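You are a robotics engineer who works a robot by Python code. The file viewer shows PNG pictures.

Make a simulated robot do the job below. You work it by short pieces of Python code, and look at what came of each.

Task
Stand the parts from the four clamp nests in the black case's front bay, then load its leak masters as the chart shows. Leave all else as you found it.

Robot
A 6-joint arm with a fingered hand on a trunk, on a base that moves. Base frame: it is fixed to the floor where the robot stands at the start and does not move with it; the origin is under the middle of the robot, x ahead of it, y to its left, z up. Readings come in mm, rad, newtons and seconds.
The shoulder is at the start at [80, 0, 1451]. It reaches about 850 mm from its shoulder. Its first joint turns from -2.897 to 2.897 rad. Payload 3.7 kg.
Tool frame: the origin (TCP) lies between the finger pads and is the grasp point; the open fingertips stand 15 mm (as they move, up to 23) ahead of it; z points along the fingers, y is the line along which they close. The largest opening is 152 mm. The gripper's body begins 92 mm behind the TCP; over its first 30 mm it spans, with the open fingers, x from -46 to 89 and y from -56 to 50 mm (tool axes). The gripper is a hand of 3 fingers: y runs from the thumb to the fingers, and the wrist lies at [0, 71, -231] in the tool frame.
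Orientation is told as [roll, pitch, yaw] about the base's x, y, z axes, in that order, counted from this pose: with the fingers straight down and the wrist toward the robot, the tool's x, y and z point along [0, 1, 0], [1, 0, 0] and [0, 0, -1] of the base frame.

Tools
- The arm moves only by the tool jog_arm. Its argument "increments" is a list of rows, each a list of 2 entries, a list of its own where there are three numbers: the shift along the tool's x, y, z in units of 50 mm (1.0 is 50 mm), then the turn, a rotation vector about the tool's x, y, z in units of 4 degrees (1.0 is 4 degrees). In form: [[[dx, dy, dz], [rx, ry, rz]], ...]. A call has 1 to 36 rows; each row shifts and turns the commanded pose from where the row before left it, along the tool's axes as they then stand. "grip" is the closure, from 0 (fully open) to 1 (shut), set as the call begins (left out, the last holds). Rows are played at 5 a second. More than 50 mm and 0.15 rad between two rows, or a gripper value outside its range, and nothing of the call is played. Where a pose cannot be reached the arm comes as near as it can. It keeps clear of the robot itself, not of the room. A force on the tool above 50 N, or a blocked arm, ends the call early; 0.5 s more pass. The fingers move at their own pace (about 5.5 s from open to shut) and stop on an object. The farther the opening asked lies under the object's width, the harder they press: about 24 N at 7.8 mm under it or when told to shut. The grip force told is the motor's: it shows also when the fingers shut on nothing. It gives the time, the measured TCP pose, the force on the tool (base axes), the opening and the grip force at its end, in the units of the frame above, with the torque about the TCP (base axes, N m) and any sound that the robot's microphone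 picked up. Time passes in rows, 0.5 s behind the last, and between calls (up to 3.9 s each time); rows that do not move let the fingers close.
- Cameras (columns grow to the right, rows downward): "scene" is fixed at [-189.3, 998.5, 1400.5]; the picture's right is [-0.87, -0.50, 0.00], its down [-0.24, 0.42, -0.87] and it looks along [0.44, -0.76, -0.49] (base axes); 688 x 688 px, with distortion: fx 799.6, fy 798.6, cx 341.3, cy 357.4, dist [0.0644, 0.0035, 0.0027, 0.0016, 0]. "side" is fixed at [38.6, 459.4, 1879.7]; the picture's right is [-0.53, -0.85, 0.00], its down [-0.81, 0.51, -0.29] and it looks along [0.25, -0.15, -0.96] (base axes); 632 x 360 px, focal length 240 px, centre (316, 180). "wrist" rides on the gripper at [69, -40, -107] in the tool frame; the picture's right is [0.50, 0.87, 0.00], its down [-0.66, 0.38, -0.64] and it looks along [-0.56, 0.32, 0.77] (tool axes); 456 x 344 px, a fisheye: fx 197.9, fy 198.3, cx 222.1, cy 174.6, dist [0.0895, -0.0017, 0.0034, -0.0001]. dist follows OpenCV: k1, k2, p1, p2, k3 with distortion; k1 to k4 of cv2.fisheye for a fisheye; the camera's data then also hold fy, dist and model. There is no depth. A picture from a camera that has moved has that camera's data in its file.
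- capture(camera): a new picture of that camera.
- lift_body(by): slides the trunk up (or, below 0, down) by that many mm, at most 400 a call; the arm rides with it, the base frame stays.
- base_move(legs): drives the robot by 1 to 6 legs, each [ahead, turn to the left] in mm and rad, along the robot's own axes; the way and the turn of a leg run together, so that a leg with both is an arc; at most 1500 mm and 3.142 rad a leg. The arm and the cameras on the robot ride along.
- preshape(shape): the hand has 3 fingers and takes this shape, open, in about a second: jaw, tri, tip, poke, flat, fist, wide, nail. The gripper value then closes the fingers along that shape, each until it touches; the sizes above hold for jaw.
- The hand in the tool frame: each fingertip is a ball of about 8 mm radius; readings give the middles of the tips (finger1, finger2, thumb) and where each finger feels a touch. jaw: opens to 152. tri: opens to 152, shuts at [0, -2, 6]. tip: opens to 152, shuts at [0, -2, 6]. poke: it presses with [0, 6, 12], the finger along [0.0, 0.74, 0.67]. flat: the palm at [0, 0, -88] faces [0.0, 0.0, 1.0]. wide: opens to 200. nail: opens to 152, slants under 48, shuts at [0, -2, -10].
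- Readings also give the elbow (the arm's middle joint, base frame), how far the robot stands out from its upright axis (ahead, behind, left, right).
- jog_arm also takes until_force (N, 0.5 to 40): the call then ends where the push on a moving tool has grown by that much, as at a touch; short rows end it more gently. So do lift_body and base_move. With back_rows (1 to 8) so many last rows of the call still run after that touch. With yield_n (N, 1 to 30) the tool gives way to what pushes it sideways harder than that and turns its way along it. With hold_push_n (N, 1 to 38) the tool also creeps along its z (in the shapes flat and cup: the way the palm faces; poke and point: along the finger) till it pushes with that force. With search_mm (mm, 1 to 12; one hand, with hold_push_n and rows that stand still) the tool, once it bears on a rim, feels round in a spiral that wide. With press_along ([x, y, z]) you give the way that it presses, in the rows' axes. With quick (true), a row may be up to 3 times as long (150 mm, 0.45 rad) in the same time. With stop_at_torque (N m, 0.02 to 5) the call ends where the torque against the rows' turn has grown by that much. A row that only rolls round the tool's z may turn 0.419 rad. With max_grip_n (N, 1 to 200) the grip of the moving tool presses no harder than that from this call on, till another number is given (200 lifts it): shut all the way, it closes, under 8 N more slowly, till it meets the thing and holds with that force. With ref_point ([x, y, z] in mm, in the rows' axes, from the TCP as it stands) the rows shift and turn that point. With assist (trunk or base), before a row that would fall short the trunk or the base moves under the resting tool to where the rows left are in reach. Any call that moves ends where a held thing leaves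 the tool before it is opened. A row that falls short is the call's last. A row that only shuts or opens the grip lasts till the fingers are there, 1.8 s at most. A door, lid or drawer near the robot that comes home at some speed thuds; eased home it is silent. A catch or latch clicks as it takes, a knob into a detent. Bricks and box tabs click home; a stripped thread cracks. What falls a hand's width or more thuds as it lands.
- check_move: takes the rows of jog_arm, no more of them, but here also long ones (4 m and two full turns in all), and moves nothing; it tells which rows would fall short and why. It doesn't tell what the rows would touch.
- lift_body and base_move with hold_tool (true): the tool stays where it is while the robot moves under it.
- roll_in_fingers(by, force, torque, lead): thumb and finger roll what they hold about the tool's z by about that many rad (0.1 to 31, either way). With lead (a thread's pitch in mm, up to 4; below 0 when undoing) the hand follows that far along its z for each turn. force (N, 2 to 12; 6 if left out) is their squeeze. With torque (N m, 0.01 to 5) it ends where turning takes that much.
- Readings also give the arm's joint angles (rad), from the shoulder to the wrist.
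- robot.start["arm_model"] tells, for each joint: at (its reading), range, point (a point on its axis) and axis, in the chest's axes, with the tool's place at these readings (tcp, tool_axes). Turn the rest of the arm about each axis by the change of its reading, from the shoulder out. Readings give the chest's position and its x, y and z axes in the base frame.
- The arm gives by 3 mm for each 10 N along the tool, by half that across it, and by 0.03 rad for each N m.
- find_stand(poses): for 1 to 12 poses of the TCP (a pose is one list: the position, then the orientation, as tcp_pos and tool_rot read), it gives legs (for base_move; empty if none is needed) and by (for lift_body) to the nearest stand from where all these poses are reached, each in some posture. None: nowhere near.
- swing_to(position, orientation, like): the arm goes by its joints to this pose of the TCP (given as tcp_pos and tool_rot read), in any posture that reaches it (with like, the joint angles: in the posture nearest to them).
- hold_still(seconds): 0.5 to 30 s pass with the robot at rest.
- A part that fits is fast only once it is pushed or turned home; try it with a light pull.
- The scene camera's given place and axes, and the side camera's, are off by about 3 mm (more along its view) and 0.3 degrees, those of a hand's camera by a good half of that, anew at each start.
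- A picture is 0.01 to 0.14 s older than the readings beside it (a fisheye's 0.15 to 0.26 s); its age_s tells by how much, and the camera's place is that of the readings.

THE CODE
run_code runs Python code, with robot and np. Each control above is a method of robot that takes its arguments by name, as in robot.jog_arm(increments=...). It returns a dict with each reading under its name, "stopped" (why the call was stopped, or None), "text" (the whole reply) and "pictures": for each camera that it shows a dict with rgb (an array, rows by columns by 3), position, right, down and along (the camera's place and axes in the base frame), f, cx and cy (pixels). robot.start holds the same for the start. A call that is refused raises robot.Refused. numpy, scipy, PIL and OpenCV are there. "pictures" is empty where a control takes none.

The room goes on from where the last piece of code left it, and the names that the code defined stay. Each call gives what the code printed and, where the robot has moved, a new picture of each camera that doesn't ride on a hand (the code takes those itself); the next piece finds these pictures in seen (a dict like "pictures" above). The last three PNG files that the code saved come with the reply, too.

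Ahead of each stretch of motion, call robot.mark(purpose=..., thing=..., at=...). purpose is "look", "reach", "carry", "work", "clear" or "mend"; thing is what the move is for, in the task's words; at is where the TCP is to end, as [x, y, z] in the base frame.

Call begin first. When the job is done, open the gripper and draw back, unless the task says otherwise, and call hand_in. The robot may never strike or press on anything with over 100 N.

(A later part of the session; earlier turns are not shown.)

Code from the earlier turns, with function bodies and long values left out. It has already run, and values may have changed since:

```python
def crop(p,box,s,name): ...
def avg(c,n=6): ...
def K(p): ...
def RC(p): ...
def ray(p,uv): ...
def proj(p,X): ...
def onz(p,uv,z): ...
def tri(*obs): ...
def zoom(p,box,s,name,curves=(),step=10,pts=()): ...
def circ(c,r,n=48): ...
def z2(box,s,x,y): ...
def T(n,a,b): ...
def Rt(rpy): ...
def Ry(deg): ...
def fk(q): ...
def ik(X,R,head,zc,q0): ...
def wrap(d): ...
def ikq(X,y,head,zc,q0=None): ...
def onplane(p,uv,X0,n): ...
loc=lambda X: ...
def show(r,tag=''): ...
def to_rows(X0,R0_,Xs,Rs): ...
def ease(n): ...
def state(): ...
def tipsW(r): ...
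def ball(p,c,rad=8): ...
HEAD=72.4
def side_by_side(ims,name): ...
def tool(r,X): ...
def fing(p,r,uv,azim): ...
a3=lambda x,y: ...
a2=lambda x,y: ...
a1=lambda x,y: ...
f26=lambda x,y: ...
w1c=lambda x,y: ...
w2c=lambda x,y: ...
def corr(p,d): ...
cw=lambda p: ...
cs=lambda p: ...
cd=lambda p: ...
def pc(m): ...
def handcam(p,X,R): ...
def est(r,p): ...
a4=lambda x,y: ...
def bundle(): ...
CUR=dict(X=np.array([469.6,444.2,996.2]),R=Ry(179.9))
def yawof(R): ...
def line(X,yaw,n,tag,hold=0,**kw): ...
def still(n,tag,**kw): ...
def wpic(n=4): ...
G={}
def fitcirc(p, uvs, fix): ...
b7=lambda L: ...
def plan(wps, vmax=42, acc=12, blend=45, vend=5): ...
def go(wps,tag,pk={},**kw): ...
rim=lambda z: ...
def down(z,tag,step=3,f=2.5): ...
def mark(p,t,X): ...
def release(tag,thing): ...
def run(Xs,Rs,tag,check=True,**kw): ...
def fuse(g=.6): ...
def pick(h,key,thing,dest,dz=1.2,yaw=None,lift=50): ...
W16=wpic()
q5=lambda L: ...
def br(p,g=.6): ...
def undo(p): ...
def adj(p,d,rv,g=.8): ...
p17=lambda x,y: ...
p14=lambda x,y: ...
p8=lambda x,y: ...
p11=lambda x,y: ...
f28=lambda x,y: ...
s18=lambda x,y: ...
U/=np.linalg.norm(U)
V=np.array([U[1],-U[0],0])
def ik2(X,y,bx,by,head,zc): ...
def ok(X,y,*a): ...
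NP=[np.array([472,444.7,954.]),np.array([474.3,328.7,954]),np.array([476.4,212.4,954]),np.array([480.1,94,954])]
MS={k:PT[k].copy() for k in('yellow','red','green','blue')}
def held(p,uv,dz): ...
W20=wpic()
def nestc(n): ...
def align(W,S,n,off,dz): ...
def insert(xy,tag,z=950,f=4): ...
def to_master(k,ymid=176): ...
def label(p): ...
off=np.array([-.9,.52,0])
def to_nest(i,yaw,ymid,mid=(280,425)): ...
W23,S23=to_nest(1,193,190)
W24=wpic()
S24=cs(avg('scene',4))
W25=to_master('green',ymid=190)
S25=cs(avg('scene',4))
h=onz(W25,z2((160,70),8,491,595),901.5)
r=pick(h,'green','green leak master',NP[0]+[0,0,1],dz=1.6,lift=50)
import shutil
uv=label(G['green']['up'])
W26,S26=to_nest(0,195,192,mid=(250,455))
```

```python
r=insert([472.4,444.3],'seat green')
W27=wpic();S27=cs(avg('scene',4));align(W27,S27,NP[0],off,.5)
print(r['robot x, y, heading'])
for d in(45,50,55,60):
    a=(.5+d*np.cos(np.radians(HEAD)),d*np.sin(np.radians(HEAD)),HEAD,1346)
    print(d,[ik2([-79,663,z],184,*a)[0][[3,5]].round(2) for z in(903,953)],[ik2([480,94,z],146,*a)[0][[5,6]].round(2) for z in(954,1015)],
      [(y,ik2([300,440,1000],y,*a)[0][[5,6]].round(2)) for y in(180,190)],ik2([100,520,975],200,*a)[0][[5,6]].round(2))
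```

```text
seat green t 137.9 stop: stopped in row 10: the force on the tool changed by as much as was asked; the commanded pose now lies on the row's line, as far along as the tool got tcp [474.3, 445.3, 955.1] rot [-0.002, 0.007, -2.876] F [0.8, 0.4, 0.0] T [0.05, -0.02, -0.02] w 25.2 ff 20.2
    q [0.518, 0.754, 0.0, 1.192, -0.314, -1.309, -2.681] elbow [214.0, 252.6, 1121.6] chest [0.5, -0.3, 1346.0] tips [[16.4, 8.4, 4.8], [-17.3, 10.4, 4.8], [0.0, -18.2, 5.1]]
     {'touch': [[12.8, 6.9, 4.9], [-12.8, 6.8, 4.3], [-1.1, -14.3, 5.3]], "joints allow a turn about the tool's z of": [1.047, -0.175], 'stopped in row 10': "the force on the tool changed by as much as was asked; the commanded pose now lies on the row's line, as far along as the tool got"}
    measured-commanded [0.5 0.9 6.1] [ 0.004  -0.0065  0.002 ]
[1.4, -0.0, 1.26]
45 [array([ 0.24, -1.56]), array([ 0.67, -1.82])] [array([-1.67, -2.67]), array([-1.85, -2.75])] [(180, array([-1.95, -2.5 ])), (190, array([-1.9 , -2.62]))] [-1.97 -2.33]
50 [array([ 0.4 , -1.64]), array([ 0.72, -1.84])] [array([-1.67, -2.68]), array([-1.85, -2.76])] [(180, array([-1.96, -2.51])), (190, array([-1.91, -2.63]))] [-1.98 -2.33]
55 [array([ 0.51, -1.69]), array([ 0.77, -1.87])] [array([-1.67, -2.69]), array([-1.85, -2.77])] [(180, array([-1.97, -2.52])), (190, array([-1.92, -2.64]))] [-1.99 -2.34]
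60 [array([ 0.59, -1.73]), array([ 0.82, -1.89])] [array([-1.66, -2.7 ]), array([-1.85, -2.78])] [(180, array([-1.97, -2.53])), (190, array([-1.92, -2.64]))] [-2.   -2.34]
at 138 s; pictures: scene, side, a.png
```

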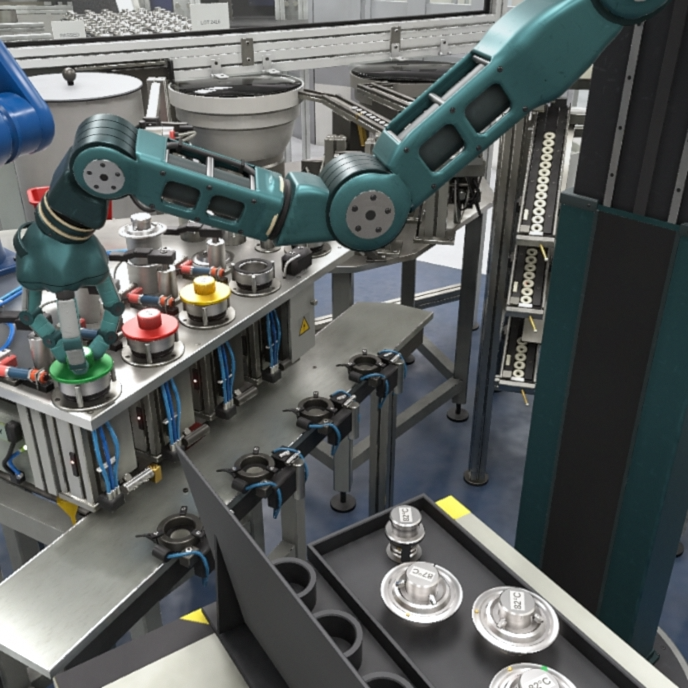

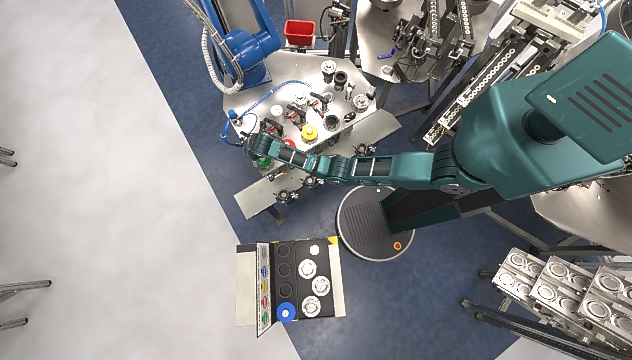

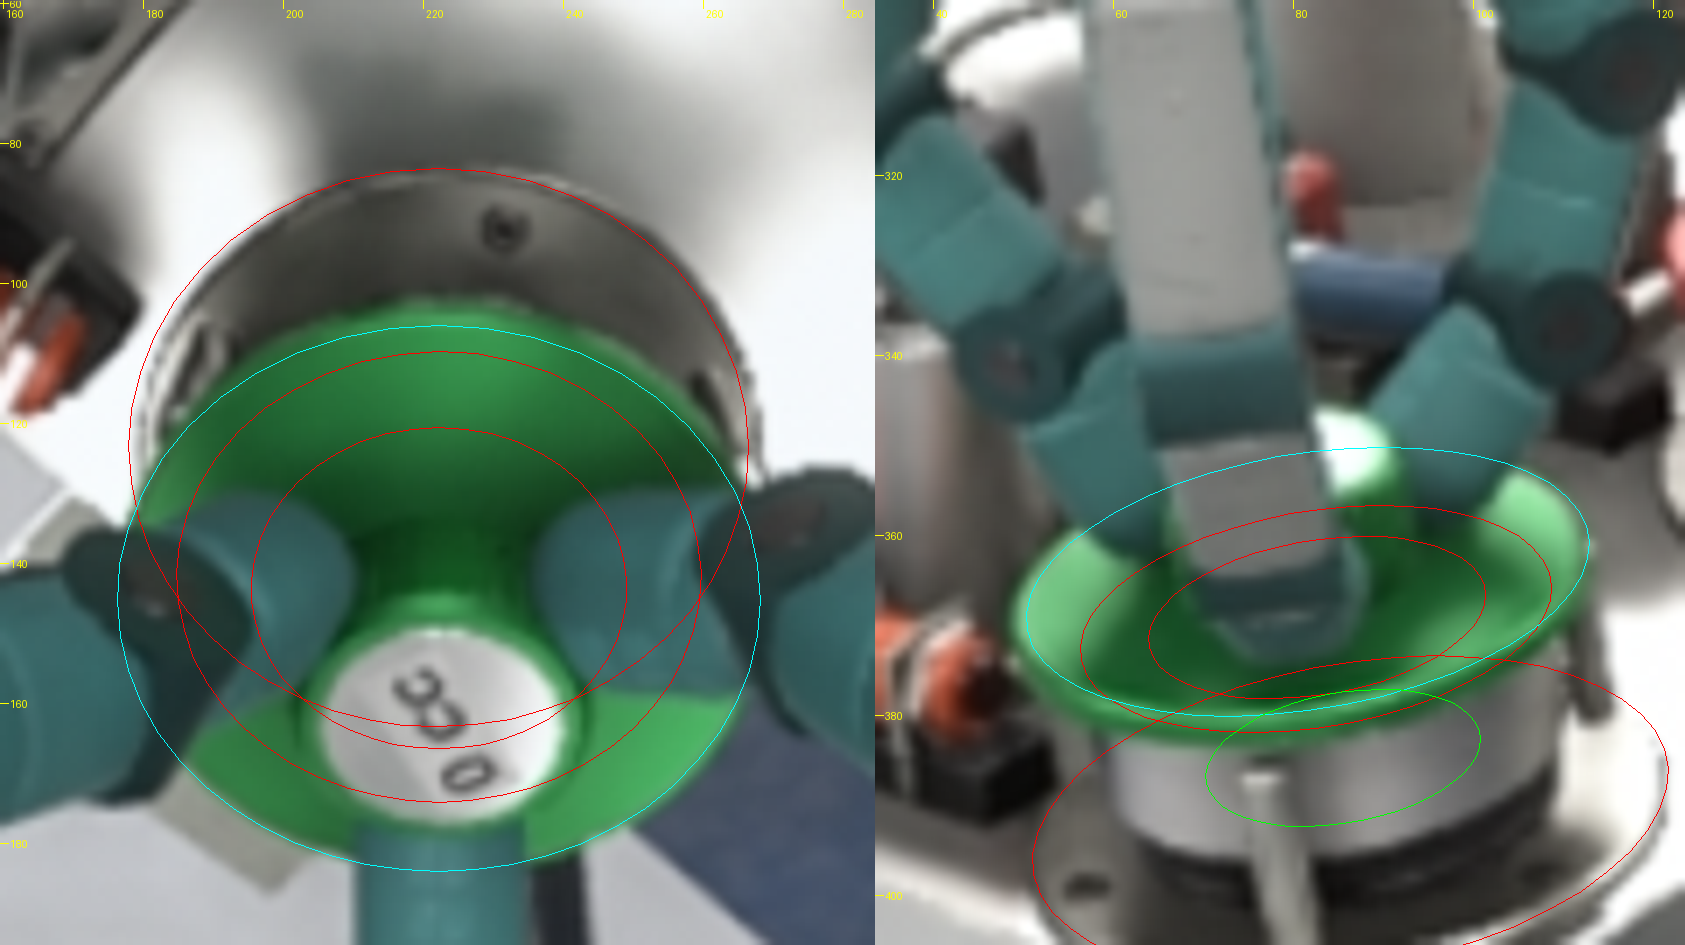

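```python
r=release('open green','green leak master')
assert r['width']>40
fuse(.5)
h=MS['blue'];mark('reach','blue leak master',h+[0,0,1.8]);X=CUR['X']
hd=np.array([np.cos(np.radians(HEAD)),np.sin(np.radians(HEAD)),0]);f=h-62*hd
r=go([[X[0],X[1],1008,195],[230,455,985,194],[f[0],f[1],942,184]],'before blue',pk=dict(blend=[(30,60),130]))
assert not r['stopped']
r=show(robot.base_move(legs=[[55,0]]),'drive');print(r['robot x, y, heading'])
p=robot.capture(camera='wrist')['pictures']['wrist'];Xm,Rm=est(r,p);CUR.update(X=Xm,R=Rm,Xm=Xm,Rm=Rm,r=r)
W28=wpic();zoom(W28,(160,70,290,190),8,'a.png',pc(h),step=20)
S28=cs(avg('scene',4));zoom(S28,(30,260,250,420),5.5,'b.png',step=20)
```

```text
open green t 139.4 stop: None tcp [472.5, 446.1, 956.5] rot [0.001, -0.001, -2.877] F [-1.2, 0.4, 0.9] T [0.04, 0.04, -0.01] w 47.5 ff 0.1
    q [0.52, 0.763, 0.0, 1.18, -0.311, -1.314, -2.683] elbow [217.4, 253.4, 1123.4] chest [0.4, -0.3, 1346.1] tips [[26.9, 16.2, 5.9], [-30.0, 17.8, 5.6], [0.3, -32.2, 6.5]]
     {'mean force': [-0.03, 0.04, 0.74], 'touch': [[26.3, 15.8, 15.8], [-31.4, 12.7, 16.8], None], "joints allow a turn about the tool's z of": [1.047, -0.175]}
    measured-commanded [0.5 0.7 0.1] [-0.0006  0.      0.0007]
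21 rows
before blue t 144.0 stop: None tcp [-98.3, 604.1, 941.0] rot [0.003, 0.005, -3.074] F [0.1, -1.0, 0.0] T [-0.02, -0.02, -0.01] w 46.7 ff 0.1
    q [-0.661, 0.925, 0.0, 0.791, -0.705, -1.868, -1.445] elbow [-78.9, 350.7, 1169.7] chest [-0.2, 0.0, 1346.2] tips [[27.7, 16.2, 6.6], [-26.8, 15.6, 6.9], [0.3, -32.2, 6.5]]
     {"joints allow a turn about the tool's z of": [0.349, -1.571]}
    measured-commanded [-1.   0.  -1.8] [-0.0024 -0.0058 -0.0021]
drive t 145.6 stop: None tcp [-82.3, 655.9, 941.2] rot [-0.001, 0.0, -3.073] F [0.0, -0.6, 0.5] T [-0.03, -0.02, 0.03] w 46.7 ff 0.0
    q [-0.658, 0.92, 0.0, 0.803, -0.7, -1.868, -1.45] elbow [-61.7, 404.8, 1166.7] chest [16.3, 51.2, 1346.1] tips [[27.7, 16.2, 6.6], [-26.8, 15.6, 6.9], [0.3, -32.2, 6.5]]
[18.2, 53.8, 1.262]
at 146 s; pictures: scene, side, a.png, b.png
```

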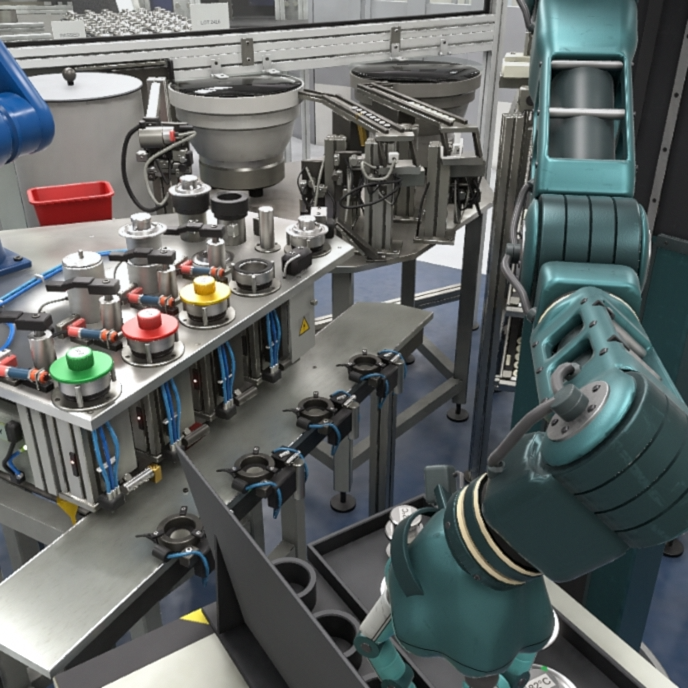

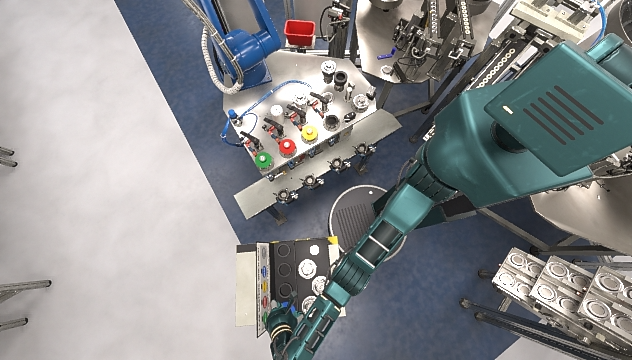

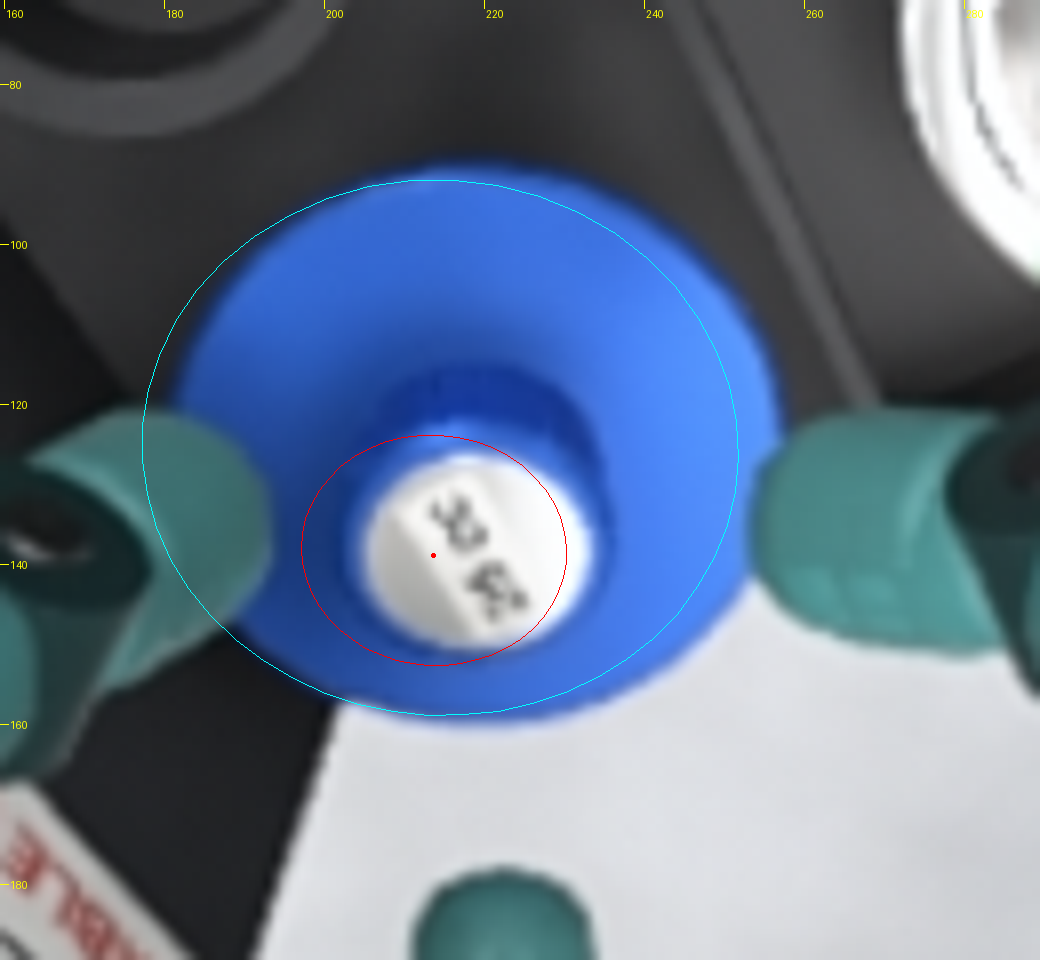

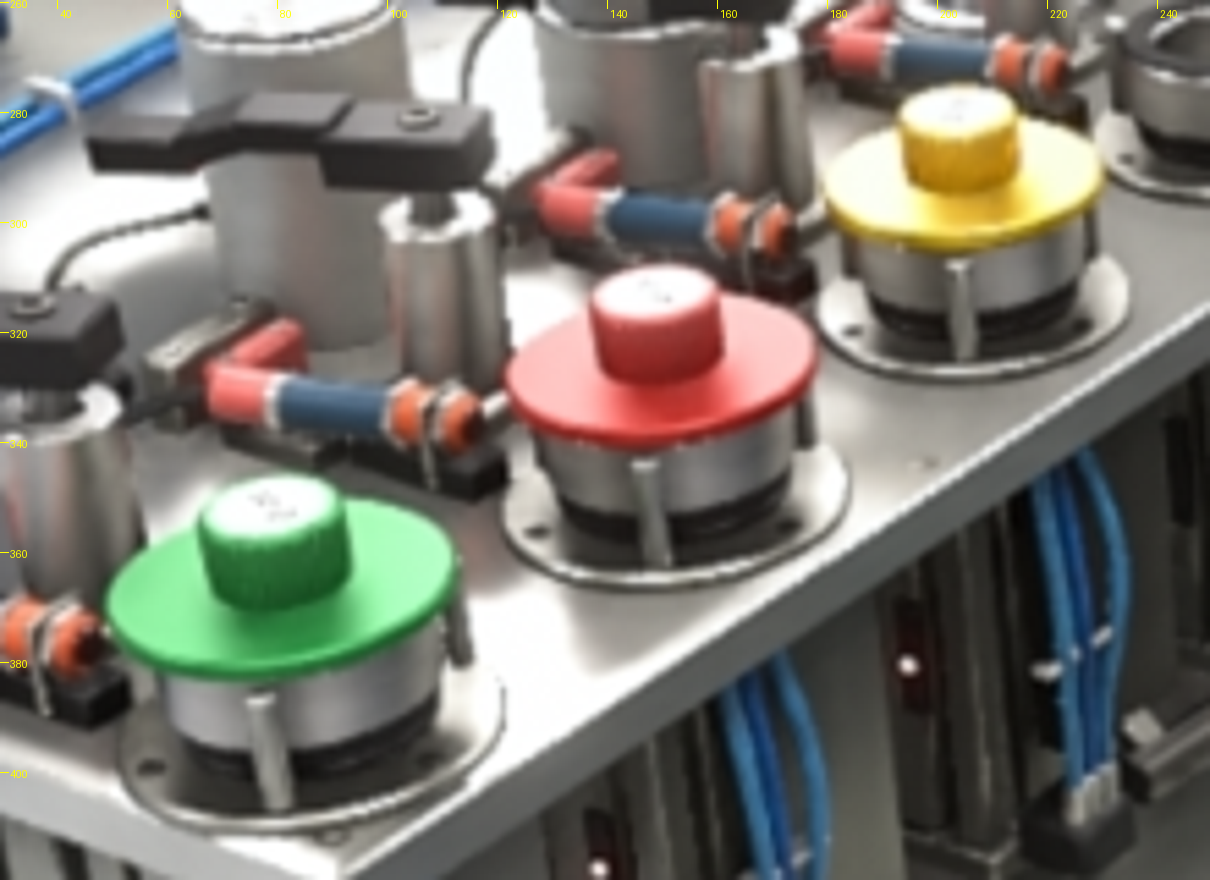

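```python
h=onz(W28,z2((160,70),8,477,556),901.5);print(h,MS['blue'])
print('blue from the green pose',onz(G['green']['pre'],z2((150,70),4,447,590),901.5),onz(G['green']['up'],z2((150,70),4,1586-1160,452),901.5))
print('socket',fitcirc(W28,[z2((160,70),8,*q) for q in[(0,107),(60,128),(130,136),(200,124),(270,88),(320,30)]],dict(z=880)),
 fitcirc(W25,[z2((160,70),8,*q) for q in[(0,128),(60,147),(130,152),(200,136),(270,95),(330,25)]],dict(z=880)))
r=pick(h,'blue','blue leak master',NP[3]+[0,0,1],dz=1.8,yaw=183.5,lift=50)
label(G['blue']['up'])
```

```text
[-82.72337312 660.54855642 901.5       ] [-78.98497647 663.14304012 901.22273057]
blue from the green pose [-76.41670145 660.69823875 901.5       ] [-80.22750482 662.98491993 901.5       ]
socket (array([-16.7, 626.8, 880. ]), np.float64(25.3), 0.13) (array([ 49.7, 594.9, 880. ]), np.float64(24.5), 0.03)
at blue t 147.6 stop: None tcp [-80.9, 660.8, 902.5] rot [-0.001, -0.001, -3.083] F [0.0, 0.4, -1.0] T [0.02, 0.01, 0.03] w 46.7 ff 0.0
    q [-0.656, 0.976, 0.0, 0.539, -0.67, -1.71, -1.311] elbow [-60.2, 414.1, 1183.4] chest [16.8, 52.3, 1344.8] tips [[27.7, 16.2, 6.6], [-26.8, 15.6, 6.9], [0.3, -32.2, 6.5]]
     {"joints allow a turn about the tool's z of": [0.0, -1.571]}
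    measured-commanded [ 1.1 -0.3 -0.5] [ 0.0008  0.0011 -0.0018]
grip blue t 149.9 stop: None tcp [-80.9, 660.6, 902.3] rot [-0.001, -0.001, -3.081] F [0.1, 1.0, 0.2] T [0.02, 0.01, 0.01] w 24.7 ff 14.5
    q [-0.656, 0.974, 0.0, 0.541, -0.67, -1.71, -1.311] elbow [-62.0, 414.7, 1183.3] chest [16.8, 52.3, 1344.8] tips [[15.6, 9.5, 6.1], [-18.4, 10.2, 6.3], [0.6, -22.6, 5.8]]
     {'mean force': [0.13, 0.18, 0.44], 'touch': [[9.4, 6.0, 6.2], [-13.5, 6.5, 6.0], [-0.3, -15.8, 5.8]], "joints allow a turn about the tool's z of": [0.0, -1.571]}
    measured-commanded [ 1.1 -0.4 -0.7] [ 0.001   0.001  -0.0007]
lift blue t 152.5 stop: None tcp [-81.8, 661.8, 953.1] rot [-0.001, -0.001, -3.081] F [0.9, 0.2, -2.6] T [0.01, -0.03, -0.01] w 24.7 ff 20.1
    q [-0.656, 0.951, 0.0, 0.778, -0.702, -1.878, -1.452] elbow [-59.5, 408.5, 1174.9] chest [16.8, 52.4, 1344.8] tips [[13.6, 7.4, 4.5], [-18.4, 10.2, 6.3], [0.4, -21.4, 4.5]]
     {'touch': [[10.6, 6.5, 5.9], [-12.8, 6.6, 5.4], [-0.1, -16.5, 4.8]], "joints allow a turn about the tool's z of": [0.349, -1.571]}
    measured-commanded [ 0.4  0.7 -0.7] [ 0.001   0.0027 -0.0007]
label (218.66414642333984, 162.93869018554688) [26.56186422 33.54517365]
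at 153 s; pictures: scene, side, a.png, b.png
```

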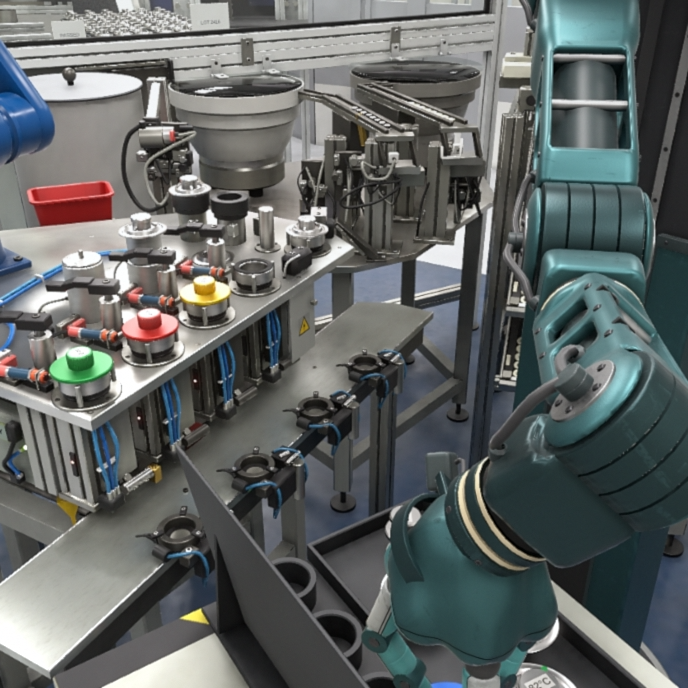

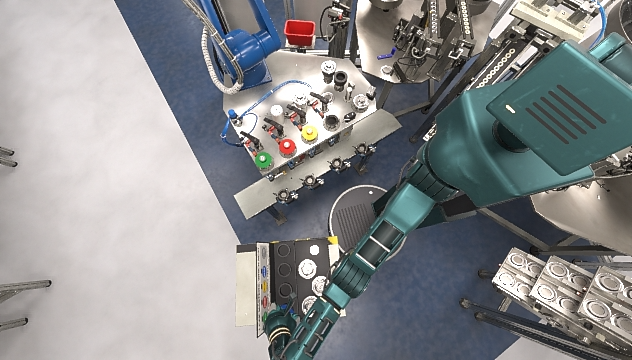

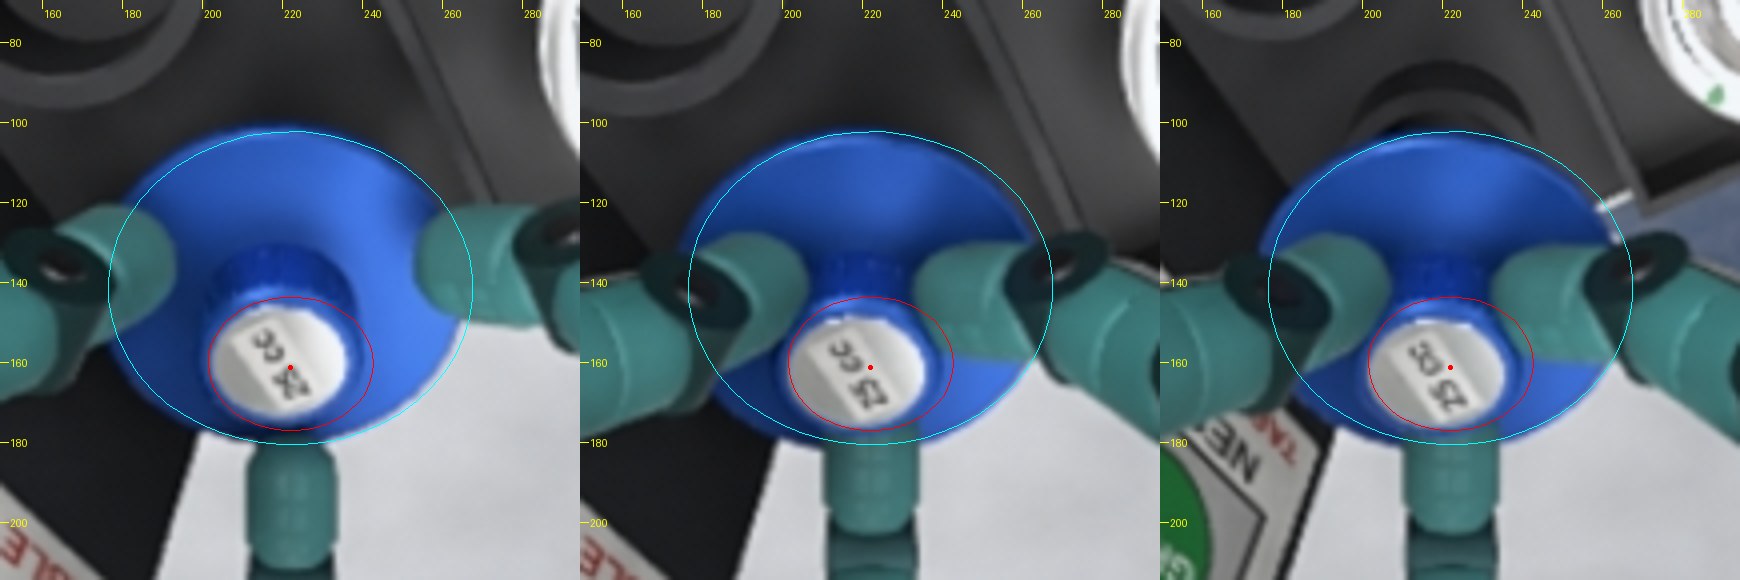

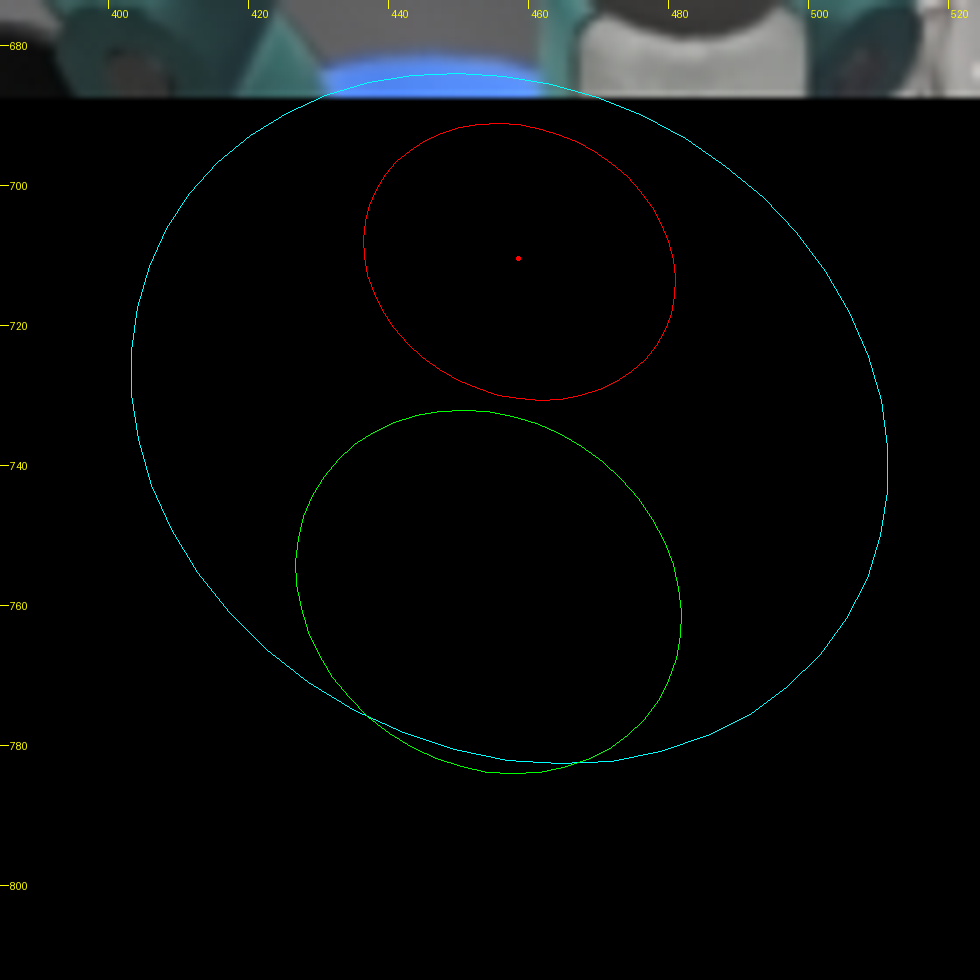

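```python
fuse()
off=np.array([-1.65,-1.8,0]);n=NP[3];t=n-Ry(146)@off;X=CUR['X'];f=X-42*V-70*U
wps=[[f[0],f[1],957,200],[200,480,968,202],[385,300,1012,172],[t[0],t[1],1018,146],[t[0],t[1],984,146]]
pk=dict(blend=[(60,80),120,110,(60,32)])
Xs,Rs=plan(wps,**pk)
for x,R in zip(Xs,Rs):
    y=yawof(R);q,e=ik2(x,y,16.8,52.4,72.3,1344.8);print(x.round(0),round(y),(loc(x)-loc(MS['yellow']))[:2].round(0),q[[5,6]].round(2),round(e,1))
r=go(wps,'over N4',pk=pk)
fuse();W29=wpic();S29=cs(avg('scene',4));align(W29,S29,n,off,.5);label(W29);print(CUR['X'],t)
```

```text
[-79. 655. 953.] 185 [218.  -7.] [-1.9 -1.5] 0.0
[-72. 643. 954.] 188 [206. -14.] [-1.93 -1.6 ] 0.0
[-58. 624. 955.] 192 [185. -25.] [-1.96 -1.74] 0.0
[-36. 601. 957.] 196 [154. -35.] [-1.97 -1.9 ] 0.0
[ -6. 579. 958.] 199 [117. -41.] [-1.97 -2.03] 0.0
[ 30. 559. 960.] 201 [ 77. -42.] [-1.97 -2.14] 0.0
[ 67. 542. 962.] 201 [ 36. -40.] [-1.96 -2.24] 0.0
[104. 524. 964.] 201 [ -5. -38.] [-1.94 -2.33] 0.0
[140. 505. 966.] 201 [-46. -38.] [-1.93 -2.41] 0.0
[175. 484. 970.] 199 [-87. -41.] [-1.92 -2.48] 0.0
[208. 462. 974.] 197 [-126.  -45.] [-1.92 -2.54] 0.0
[238. 439. 978.] 195 [-163.  -52.] [-1.93 -2.59] 0.0
[265. 416. 984.] 191 [-198.  -60.] [-1.94 -2.63] 0.0
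[291. 392. 990.] 187 [-232.  -69.] [-1.95 -2.66] 0.0
[315. 368. 995.] 183 [-265.  -79.] [-1.96 -2.69] 0.0
[ 339.  343. 1001.] 179 [-297.  -91.] [-1.97 -2.71] 0.0
[ 360.  316. 1005.] 175 [-329. -104.] [-1.97 -2.73] 0.0
[ 381.  288. 1009.] 171 [-360. -119.] [-1.97 -2.75] 0.0
[ 399.  259. 1012.] 167 [-390. -137.] [-1.97 -2.77] 0.0
[ 416.  229. 1014.] 163 [-418. -156.] [-1.96 -2.78] 0.0
[ 431.  198. 1015.] 159 [-446. -176.] [-1.95 -2.78] 0.0
[ 445.  166. 1016.] 155 [-473. -198.] [-1.93 -2.79] 0.0
[ 458.  138. 1016.] 152 [-497. -217.] [-1.91 -2.78] 0.0
[ 468.  116. 1013.] 149 [-516. -232.] [-1.88 -2.78] 0.0
[ 474.  101. 1005.] 147 [-530. -242.] [-1.84 -2.76] 0.0
[477.  94. 992.] 146 [-535. -246.] [-1.79 -2.74] 0.0
[478.  94. 984.] 146 [-536. -247.] [-1.77 -2.73] 0.0
27 rows
over N4 t 158.4 stop: None tcp [478.9, 93.7, 987.6] rot [0.001, -0.002, 2.551] F [0.3, -0.2, -1.8] T [0.02, 0.03, -0.03] w 24.7 ff 20.3
    q [1.253, 0.435, 0.0, 1.951, -0.38, -1.768, -2.735] elbow [216.0, 128.4, 1050.0] chest [17.3, 52.1, 1344.8] tips [[15.0, 8.7, 5.6], [-17.1, 9.6, 5.7], [0.4, -21.4, 4.5]]
     {'touch': [[9.6, 5.8, 6.1], [-13.0, 7.0, 6.6], [0.5, -15.7, 4.6]], "joints allow a turn about the tool's z of": [0.698, -0.349]}
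    measured-commanded [1.8 0.2 2.8] [0.0009 0.0024 0.0027]
label (219.44015757242838, 162.6104939778646) [25.60581462 33.25466665]
[478.74659051  93.77031502 985.66819918] [477.68506408  93.63863523 954.        ]
at 158 s; pictures: scene, side, a.png
```

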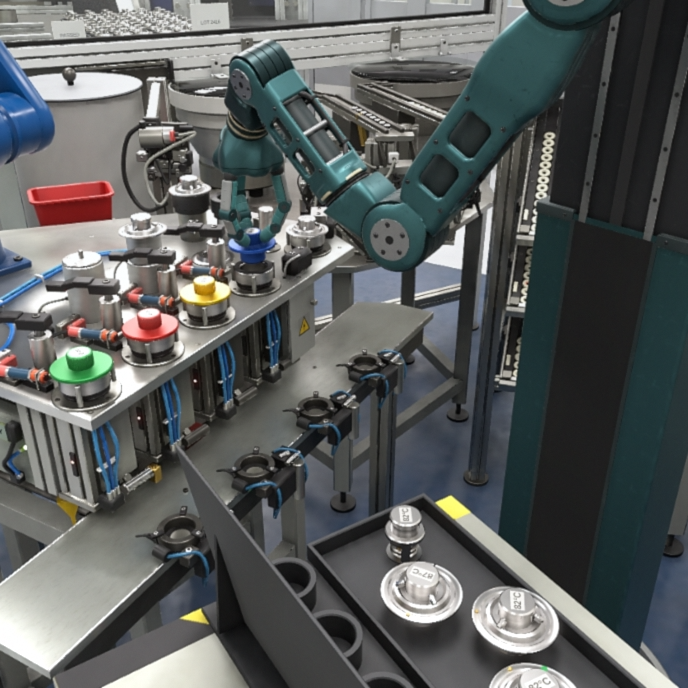

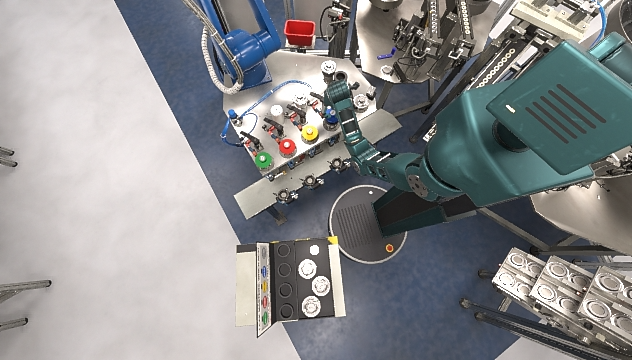

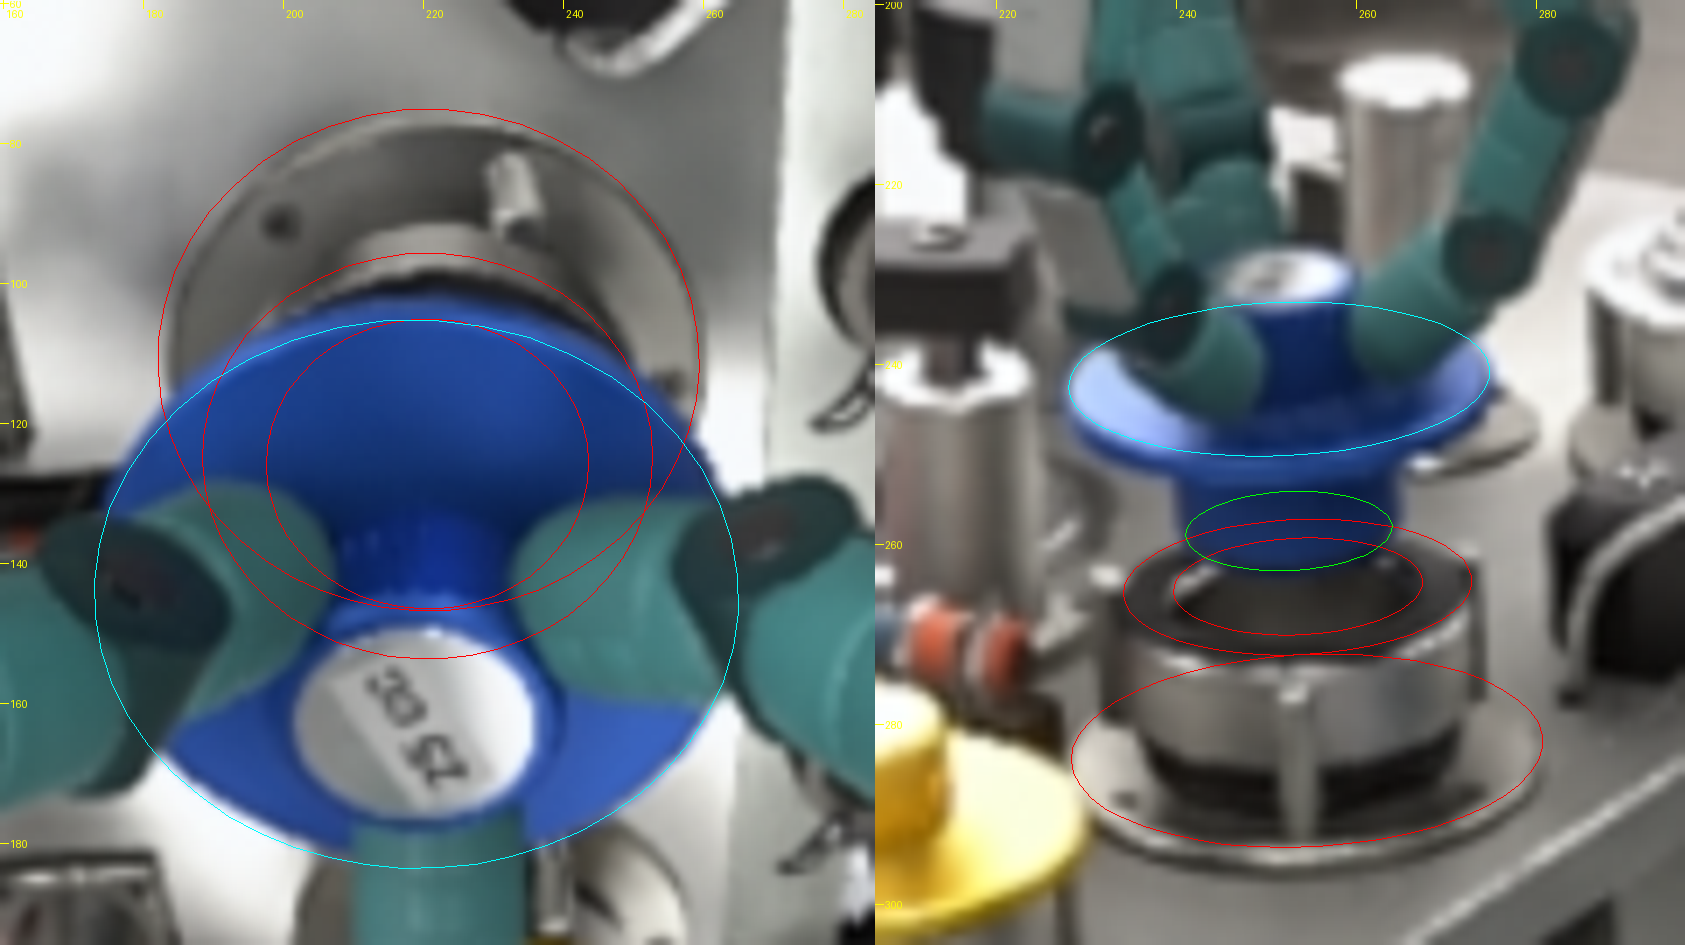

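```python
r=insert([477.4,94.8],'seat blue')
W30=wpic();S30=cs(avg('scene',4));align(W30,S30,NP[3],off,.5)
```

```text
seat blue t 159.9 stop: stopped in row 5: the force on the tool changed by as much as was asked; the commanded pose now lies on the row's line, as far along as the tool got tcp [476.4, 96.1, 972.8] rot [-0.001, -0.002, 2.551] F [0.6, 0.7, -1.1] T [0.01, 0.02, 0.0] w 25.2 ff 20.5
    q [1.248, 0.405, 0.0, 1.939, -0.379, -1.728, -2.717] elbow [206.5, 130.8, 1046.3] chest [17.3, 52.1, 1344.8] tips [[15.0, 8.7, 5.6], [-17.1, 9.6, 5.7], [0.4, -21.4, 4.5]]
     {'touch': [[10.4, 5.8, 6.5], [-13.5, 6.8, 5.5], [-0.2, -16.4, 4.9]], "joints allow a turn about the tool's z of": [0.698, -0.349], 'stopped in row 5': "the force on the tool changed by as much as was asked; the commanded pose now lies on the row's line, as far along as the tool got"}
    measured-commanded [ 0.1  0.5 25.7] [0.0021 0.0013 0.0012]
at 160 s; pictures: scene, side, a.png
```

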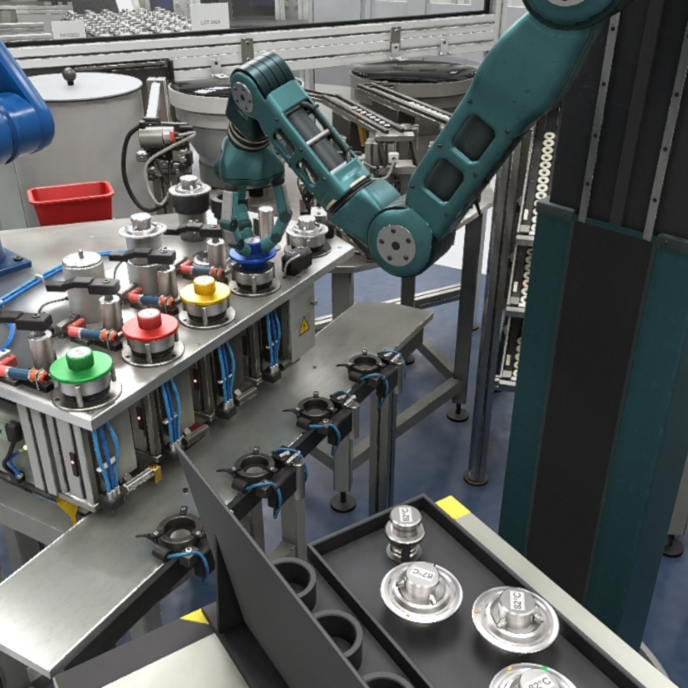

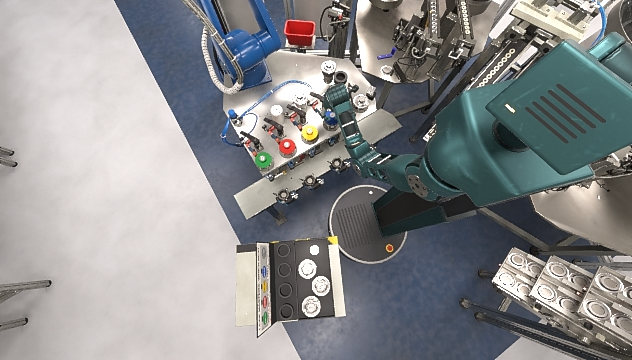

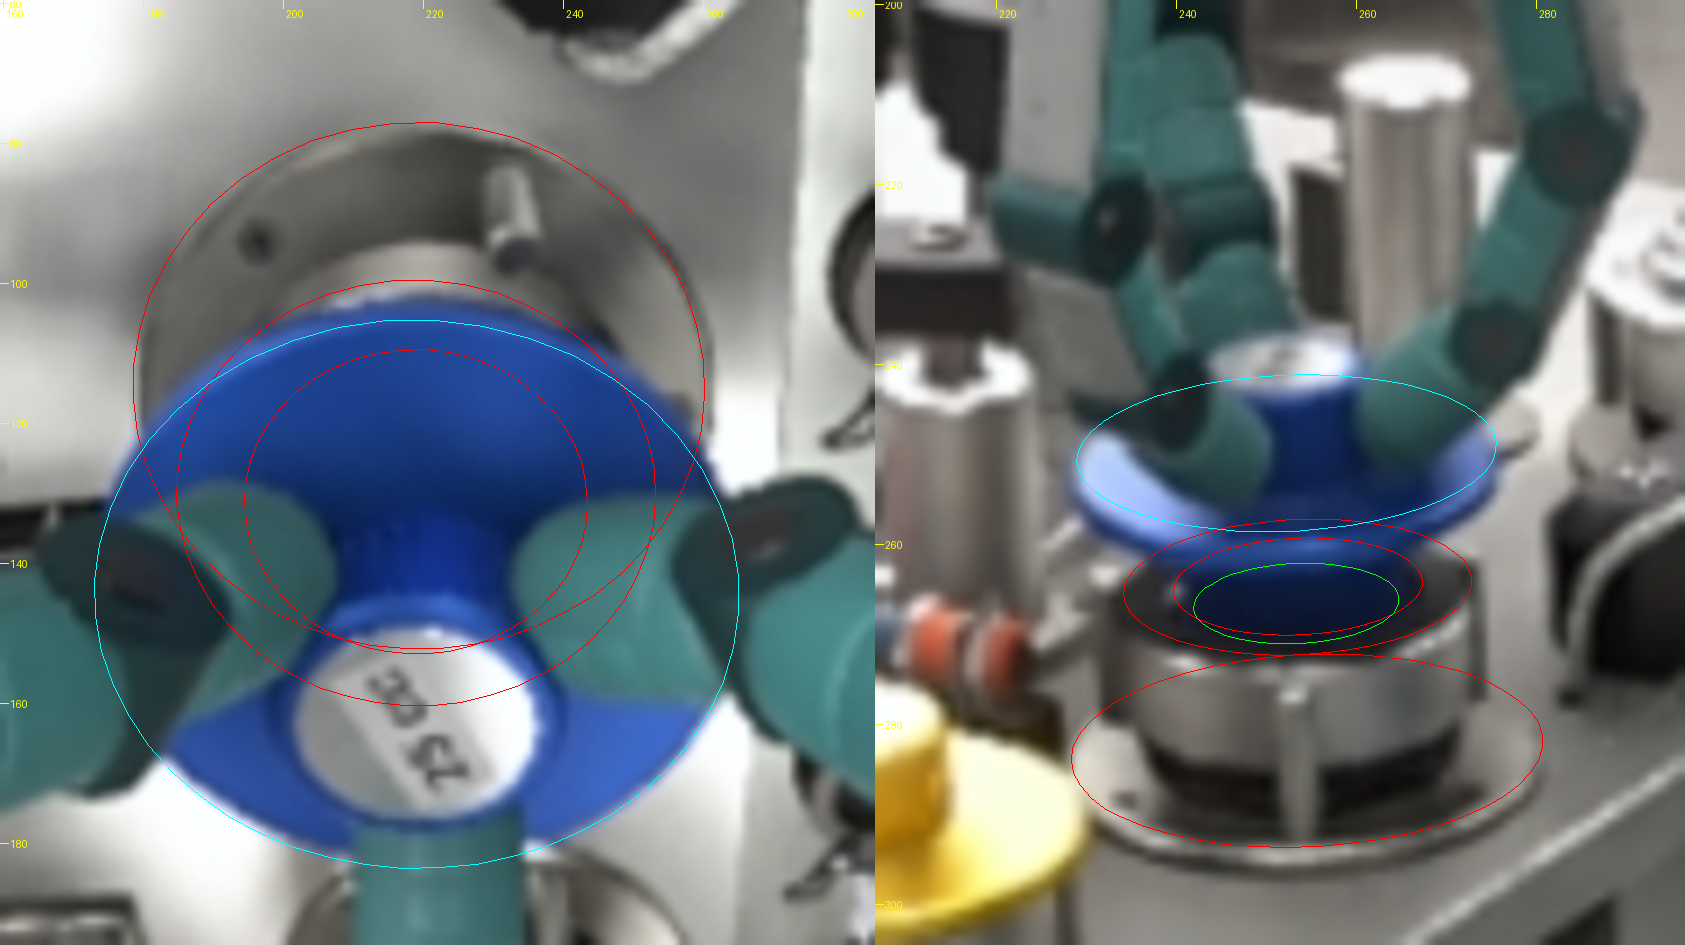

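```python
from scipy.ndimage import map_coordinates,gaussian_filter
def edges(p,c,rad,angs,fn,w=4):
    img=fn(np.asarray(p['rgb']).astype(float));out=[]
    cc=proj(p,c)
    for a in np.radians(angs):
        q=proj(p,c+rad*np.array([np.cos(a),np.sin(a),0]));q2=proj(p,c+rad*np.array([np.cos(a+.02),np.sin(a+.02),0]))
        tg=(q2-q)/np.linalg.norm(q2-q);d=np.array([tg[1],-tg[0]]);d*=np.sign(d@(q-cc))
        s=np.linspace(-w,w,81);v=map_coordinates(img,[q[1]+s*d[1],q[0]+s*d[0]],order=3)
        g=np.abs(np.gradient(v));out.append(q+d*s[np.argmax(g)])
    return np.array(out)
ims=[]
for nm,W in[('yellow',W20),('red',W23),('green',W26),('green in',W27),('blue',W29),('blue now',W30)]:
    H=cw(handcam(W,np.zeros(3),Ry(150)))   # camera at -y, picture right = -x
    lab=onz(H,label(W),-.7)
    e=edges(H,lab-[0,0,18],35,np.r_[np.arange(-140,-39,10),25,35,45,55,125,135,145,155],lambda a:a.mean(2))
    print(nm,'label',lab.round(1),'flange',fitcirc(H,e,dict(z=-18.5)))
    ims.append(zoom(H,(165,90,275,195),5,None,pts=e,step=0))
side_by_side(ims[2:3]+ims[4:],'a.png')
bo=onz(W16,z2((90,30),5,547,280),903)-[479.6,93.9,903];print('bolt offset',bo)
for W,q in[(W29,(280,223)),(W30,(259,241))]: print('nest',onz(W,z2((160,60),7,*q),903)-bo)
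print(CUR['X'])
S30=cs(avg('scene',12))
side_by_side([zoom(br(S30,.5),(222,235,284,285),14,None),zoom(br(S28,.5),(222,235,284,285),14,None)],'b.png')
```

```text
label (223.07366943359375, 163.8000055948893) [26.14754486 31.99858856]
yellow label [-0.6  1.6 -0.7] flange (array([ -1.5,   1.3, -18.5]), np.float64(35.7), 1.31)
label (222.34884897867838, 163.7783177693685) [27.20036062 33.52445221]
red label [-0.1  1.6 -0.7] flange (array([ -0.1,   0.8, -18.5]), np.float64(35.6), 1.03)
label (222.8079071044922, 163.25713602701822) [27.47681936 34.54117076]
green label [-0.4  1.2 -0.7] flange (array([  0. ,   0.5, -18.5]), np.float64(35.6), 0.9)
label (223.05715942382812, 163.2224375406901) [27.65329488 34.49092611]
green in label [-0.6  1.2 -0.7] flange (array([ -1. ,   0. , -18.5]), np.float64(35.5), 1.03)
label (219.44015757242838, 162.6104939778646) [25.60581462 33.25466665]
blue label [ 1.9  0.6 -0.7] flange (array([  1.3,  -0.6, -18.5]), np.float64(34.8), 1.18)
label (219.4861831665039, 162.7627741495768) [26.00385284 33.2903951 ]
blue now label [ 1.8  0.8 -0.7] flange (array([  1.1,  -0.2, -18.5]), np.float64(34.7), 1.01)
bolt offset [ 19.4886709  -28.29406893   0.        ]
nest [478.97988886  96.61778548 903.        ]
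nest [479.10521222  96.22653138 903.        ]
[477.4         94.8        973.37849423]
at 160 s; pictures: a.png, b.png
```

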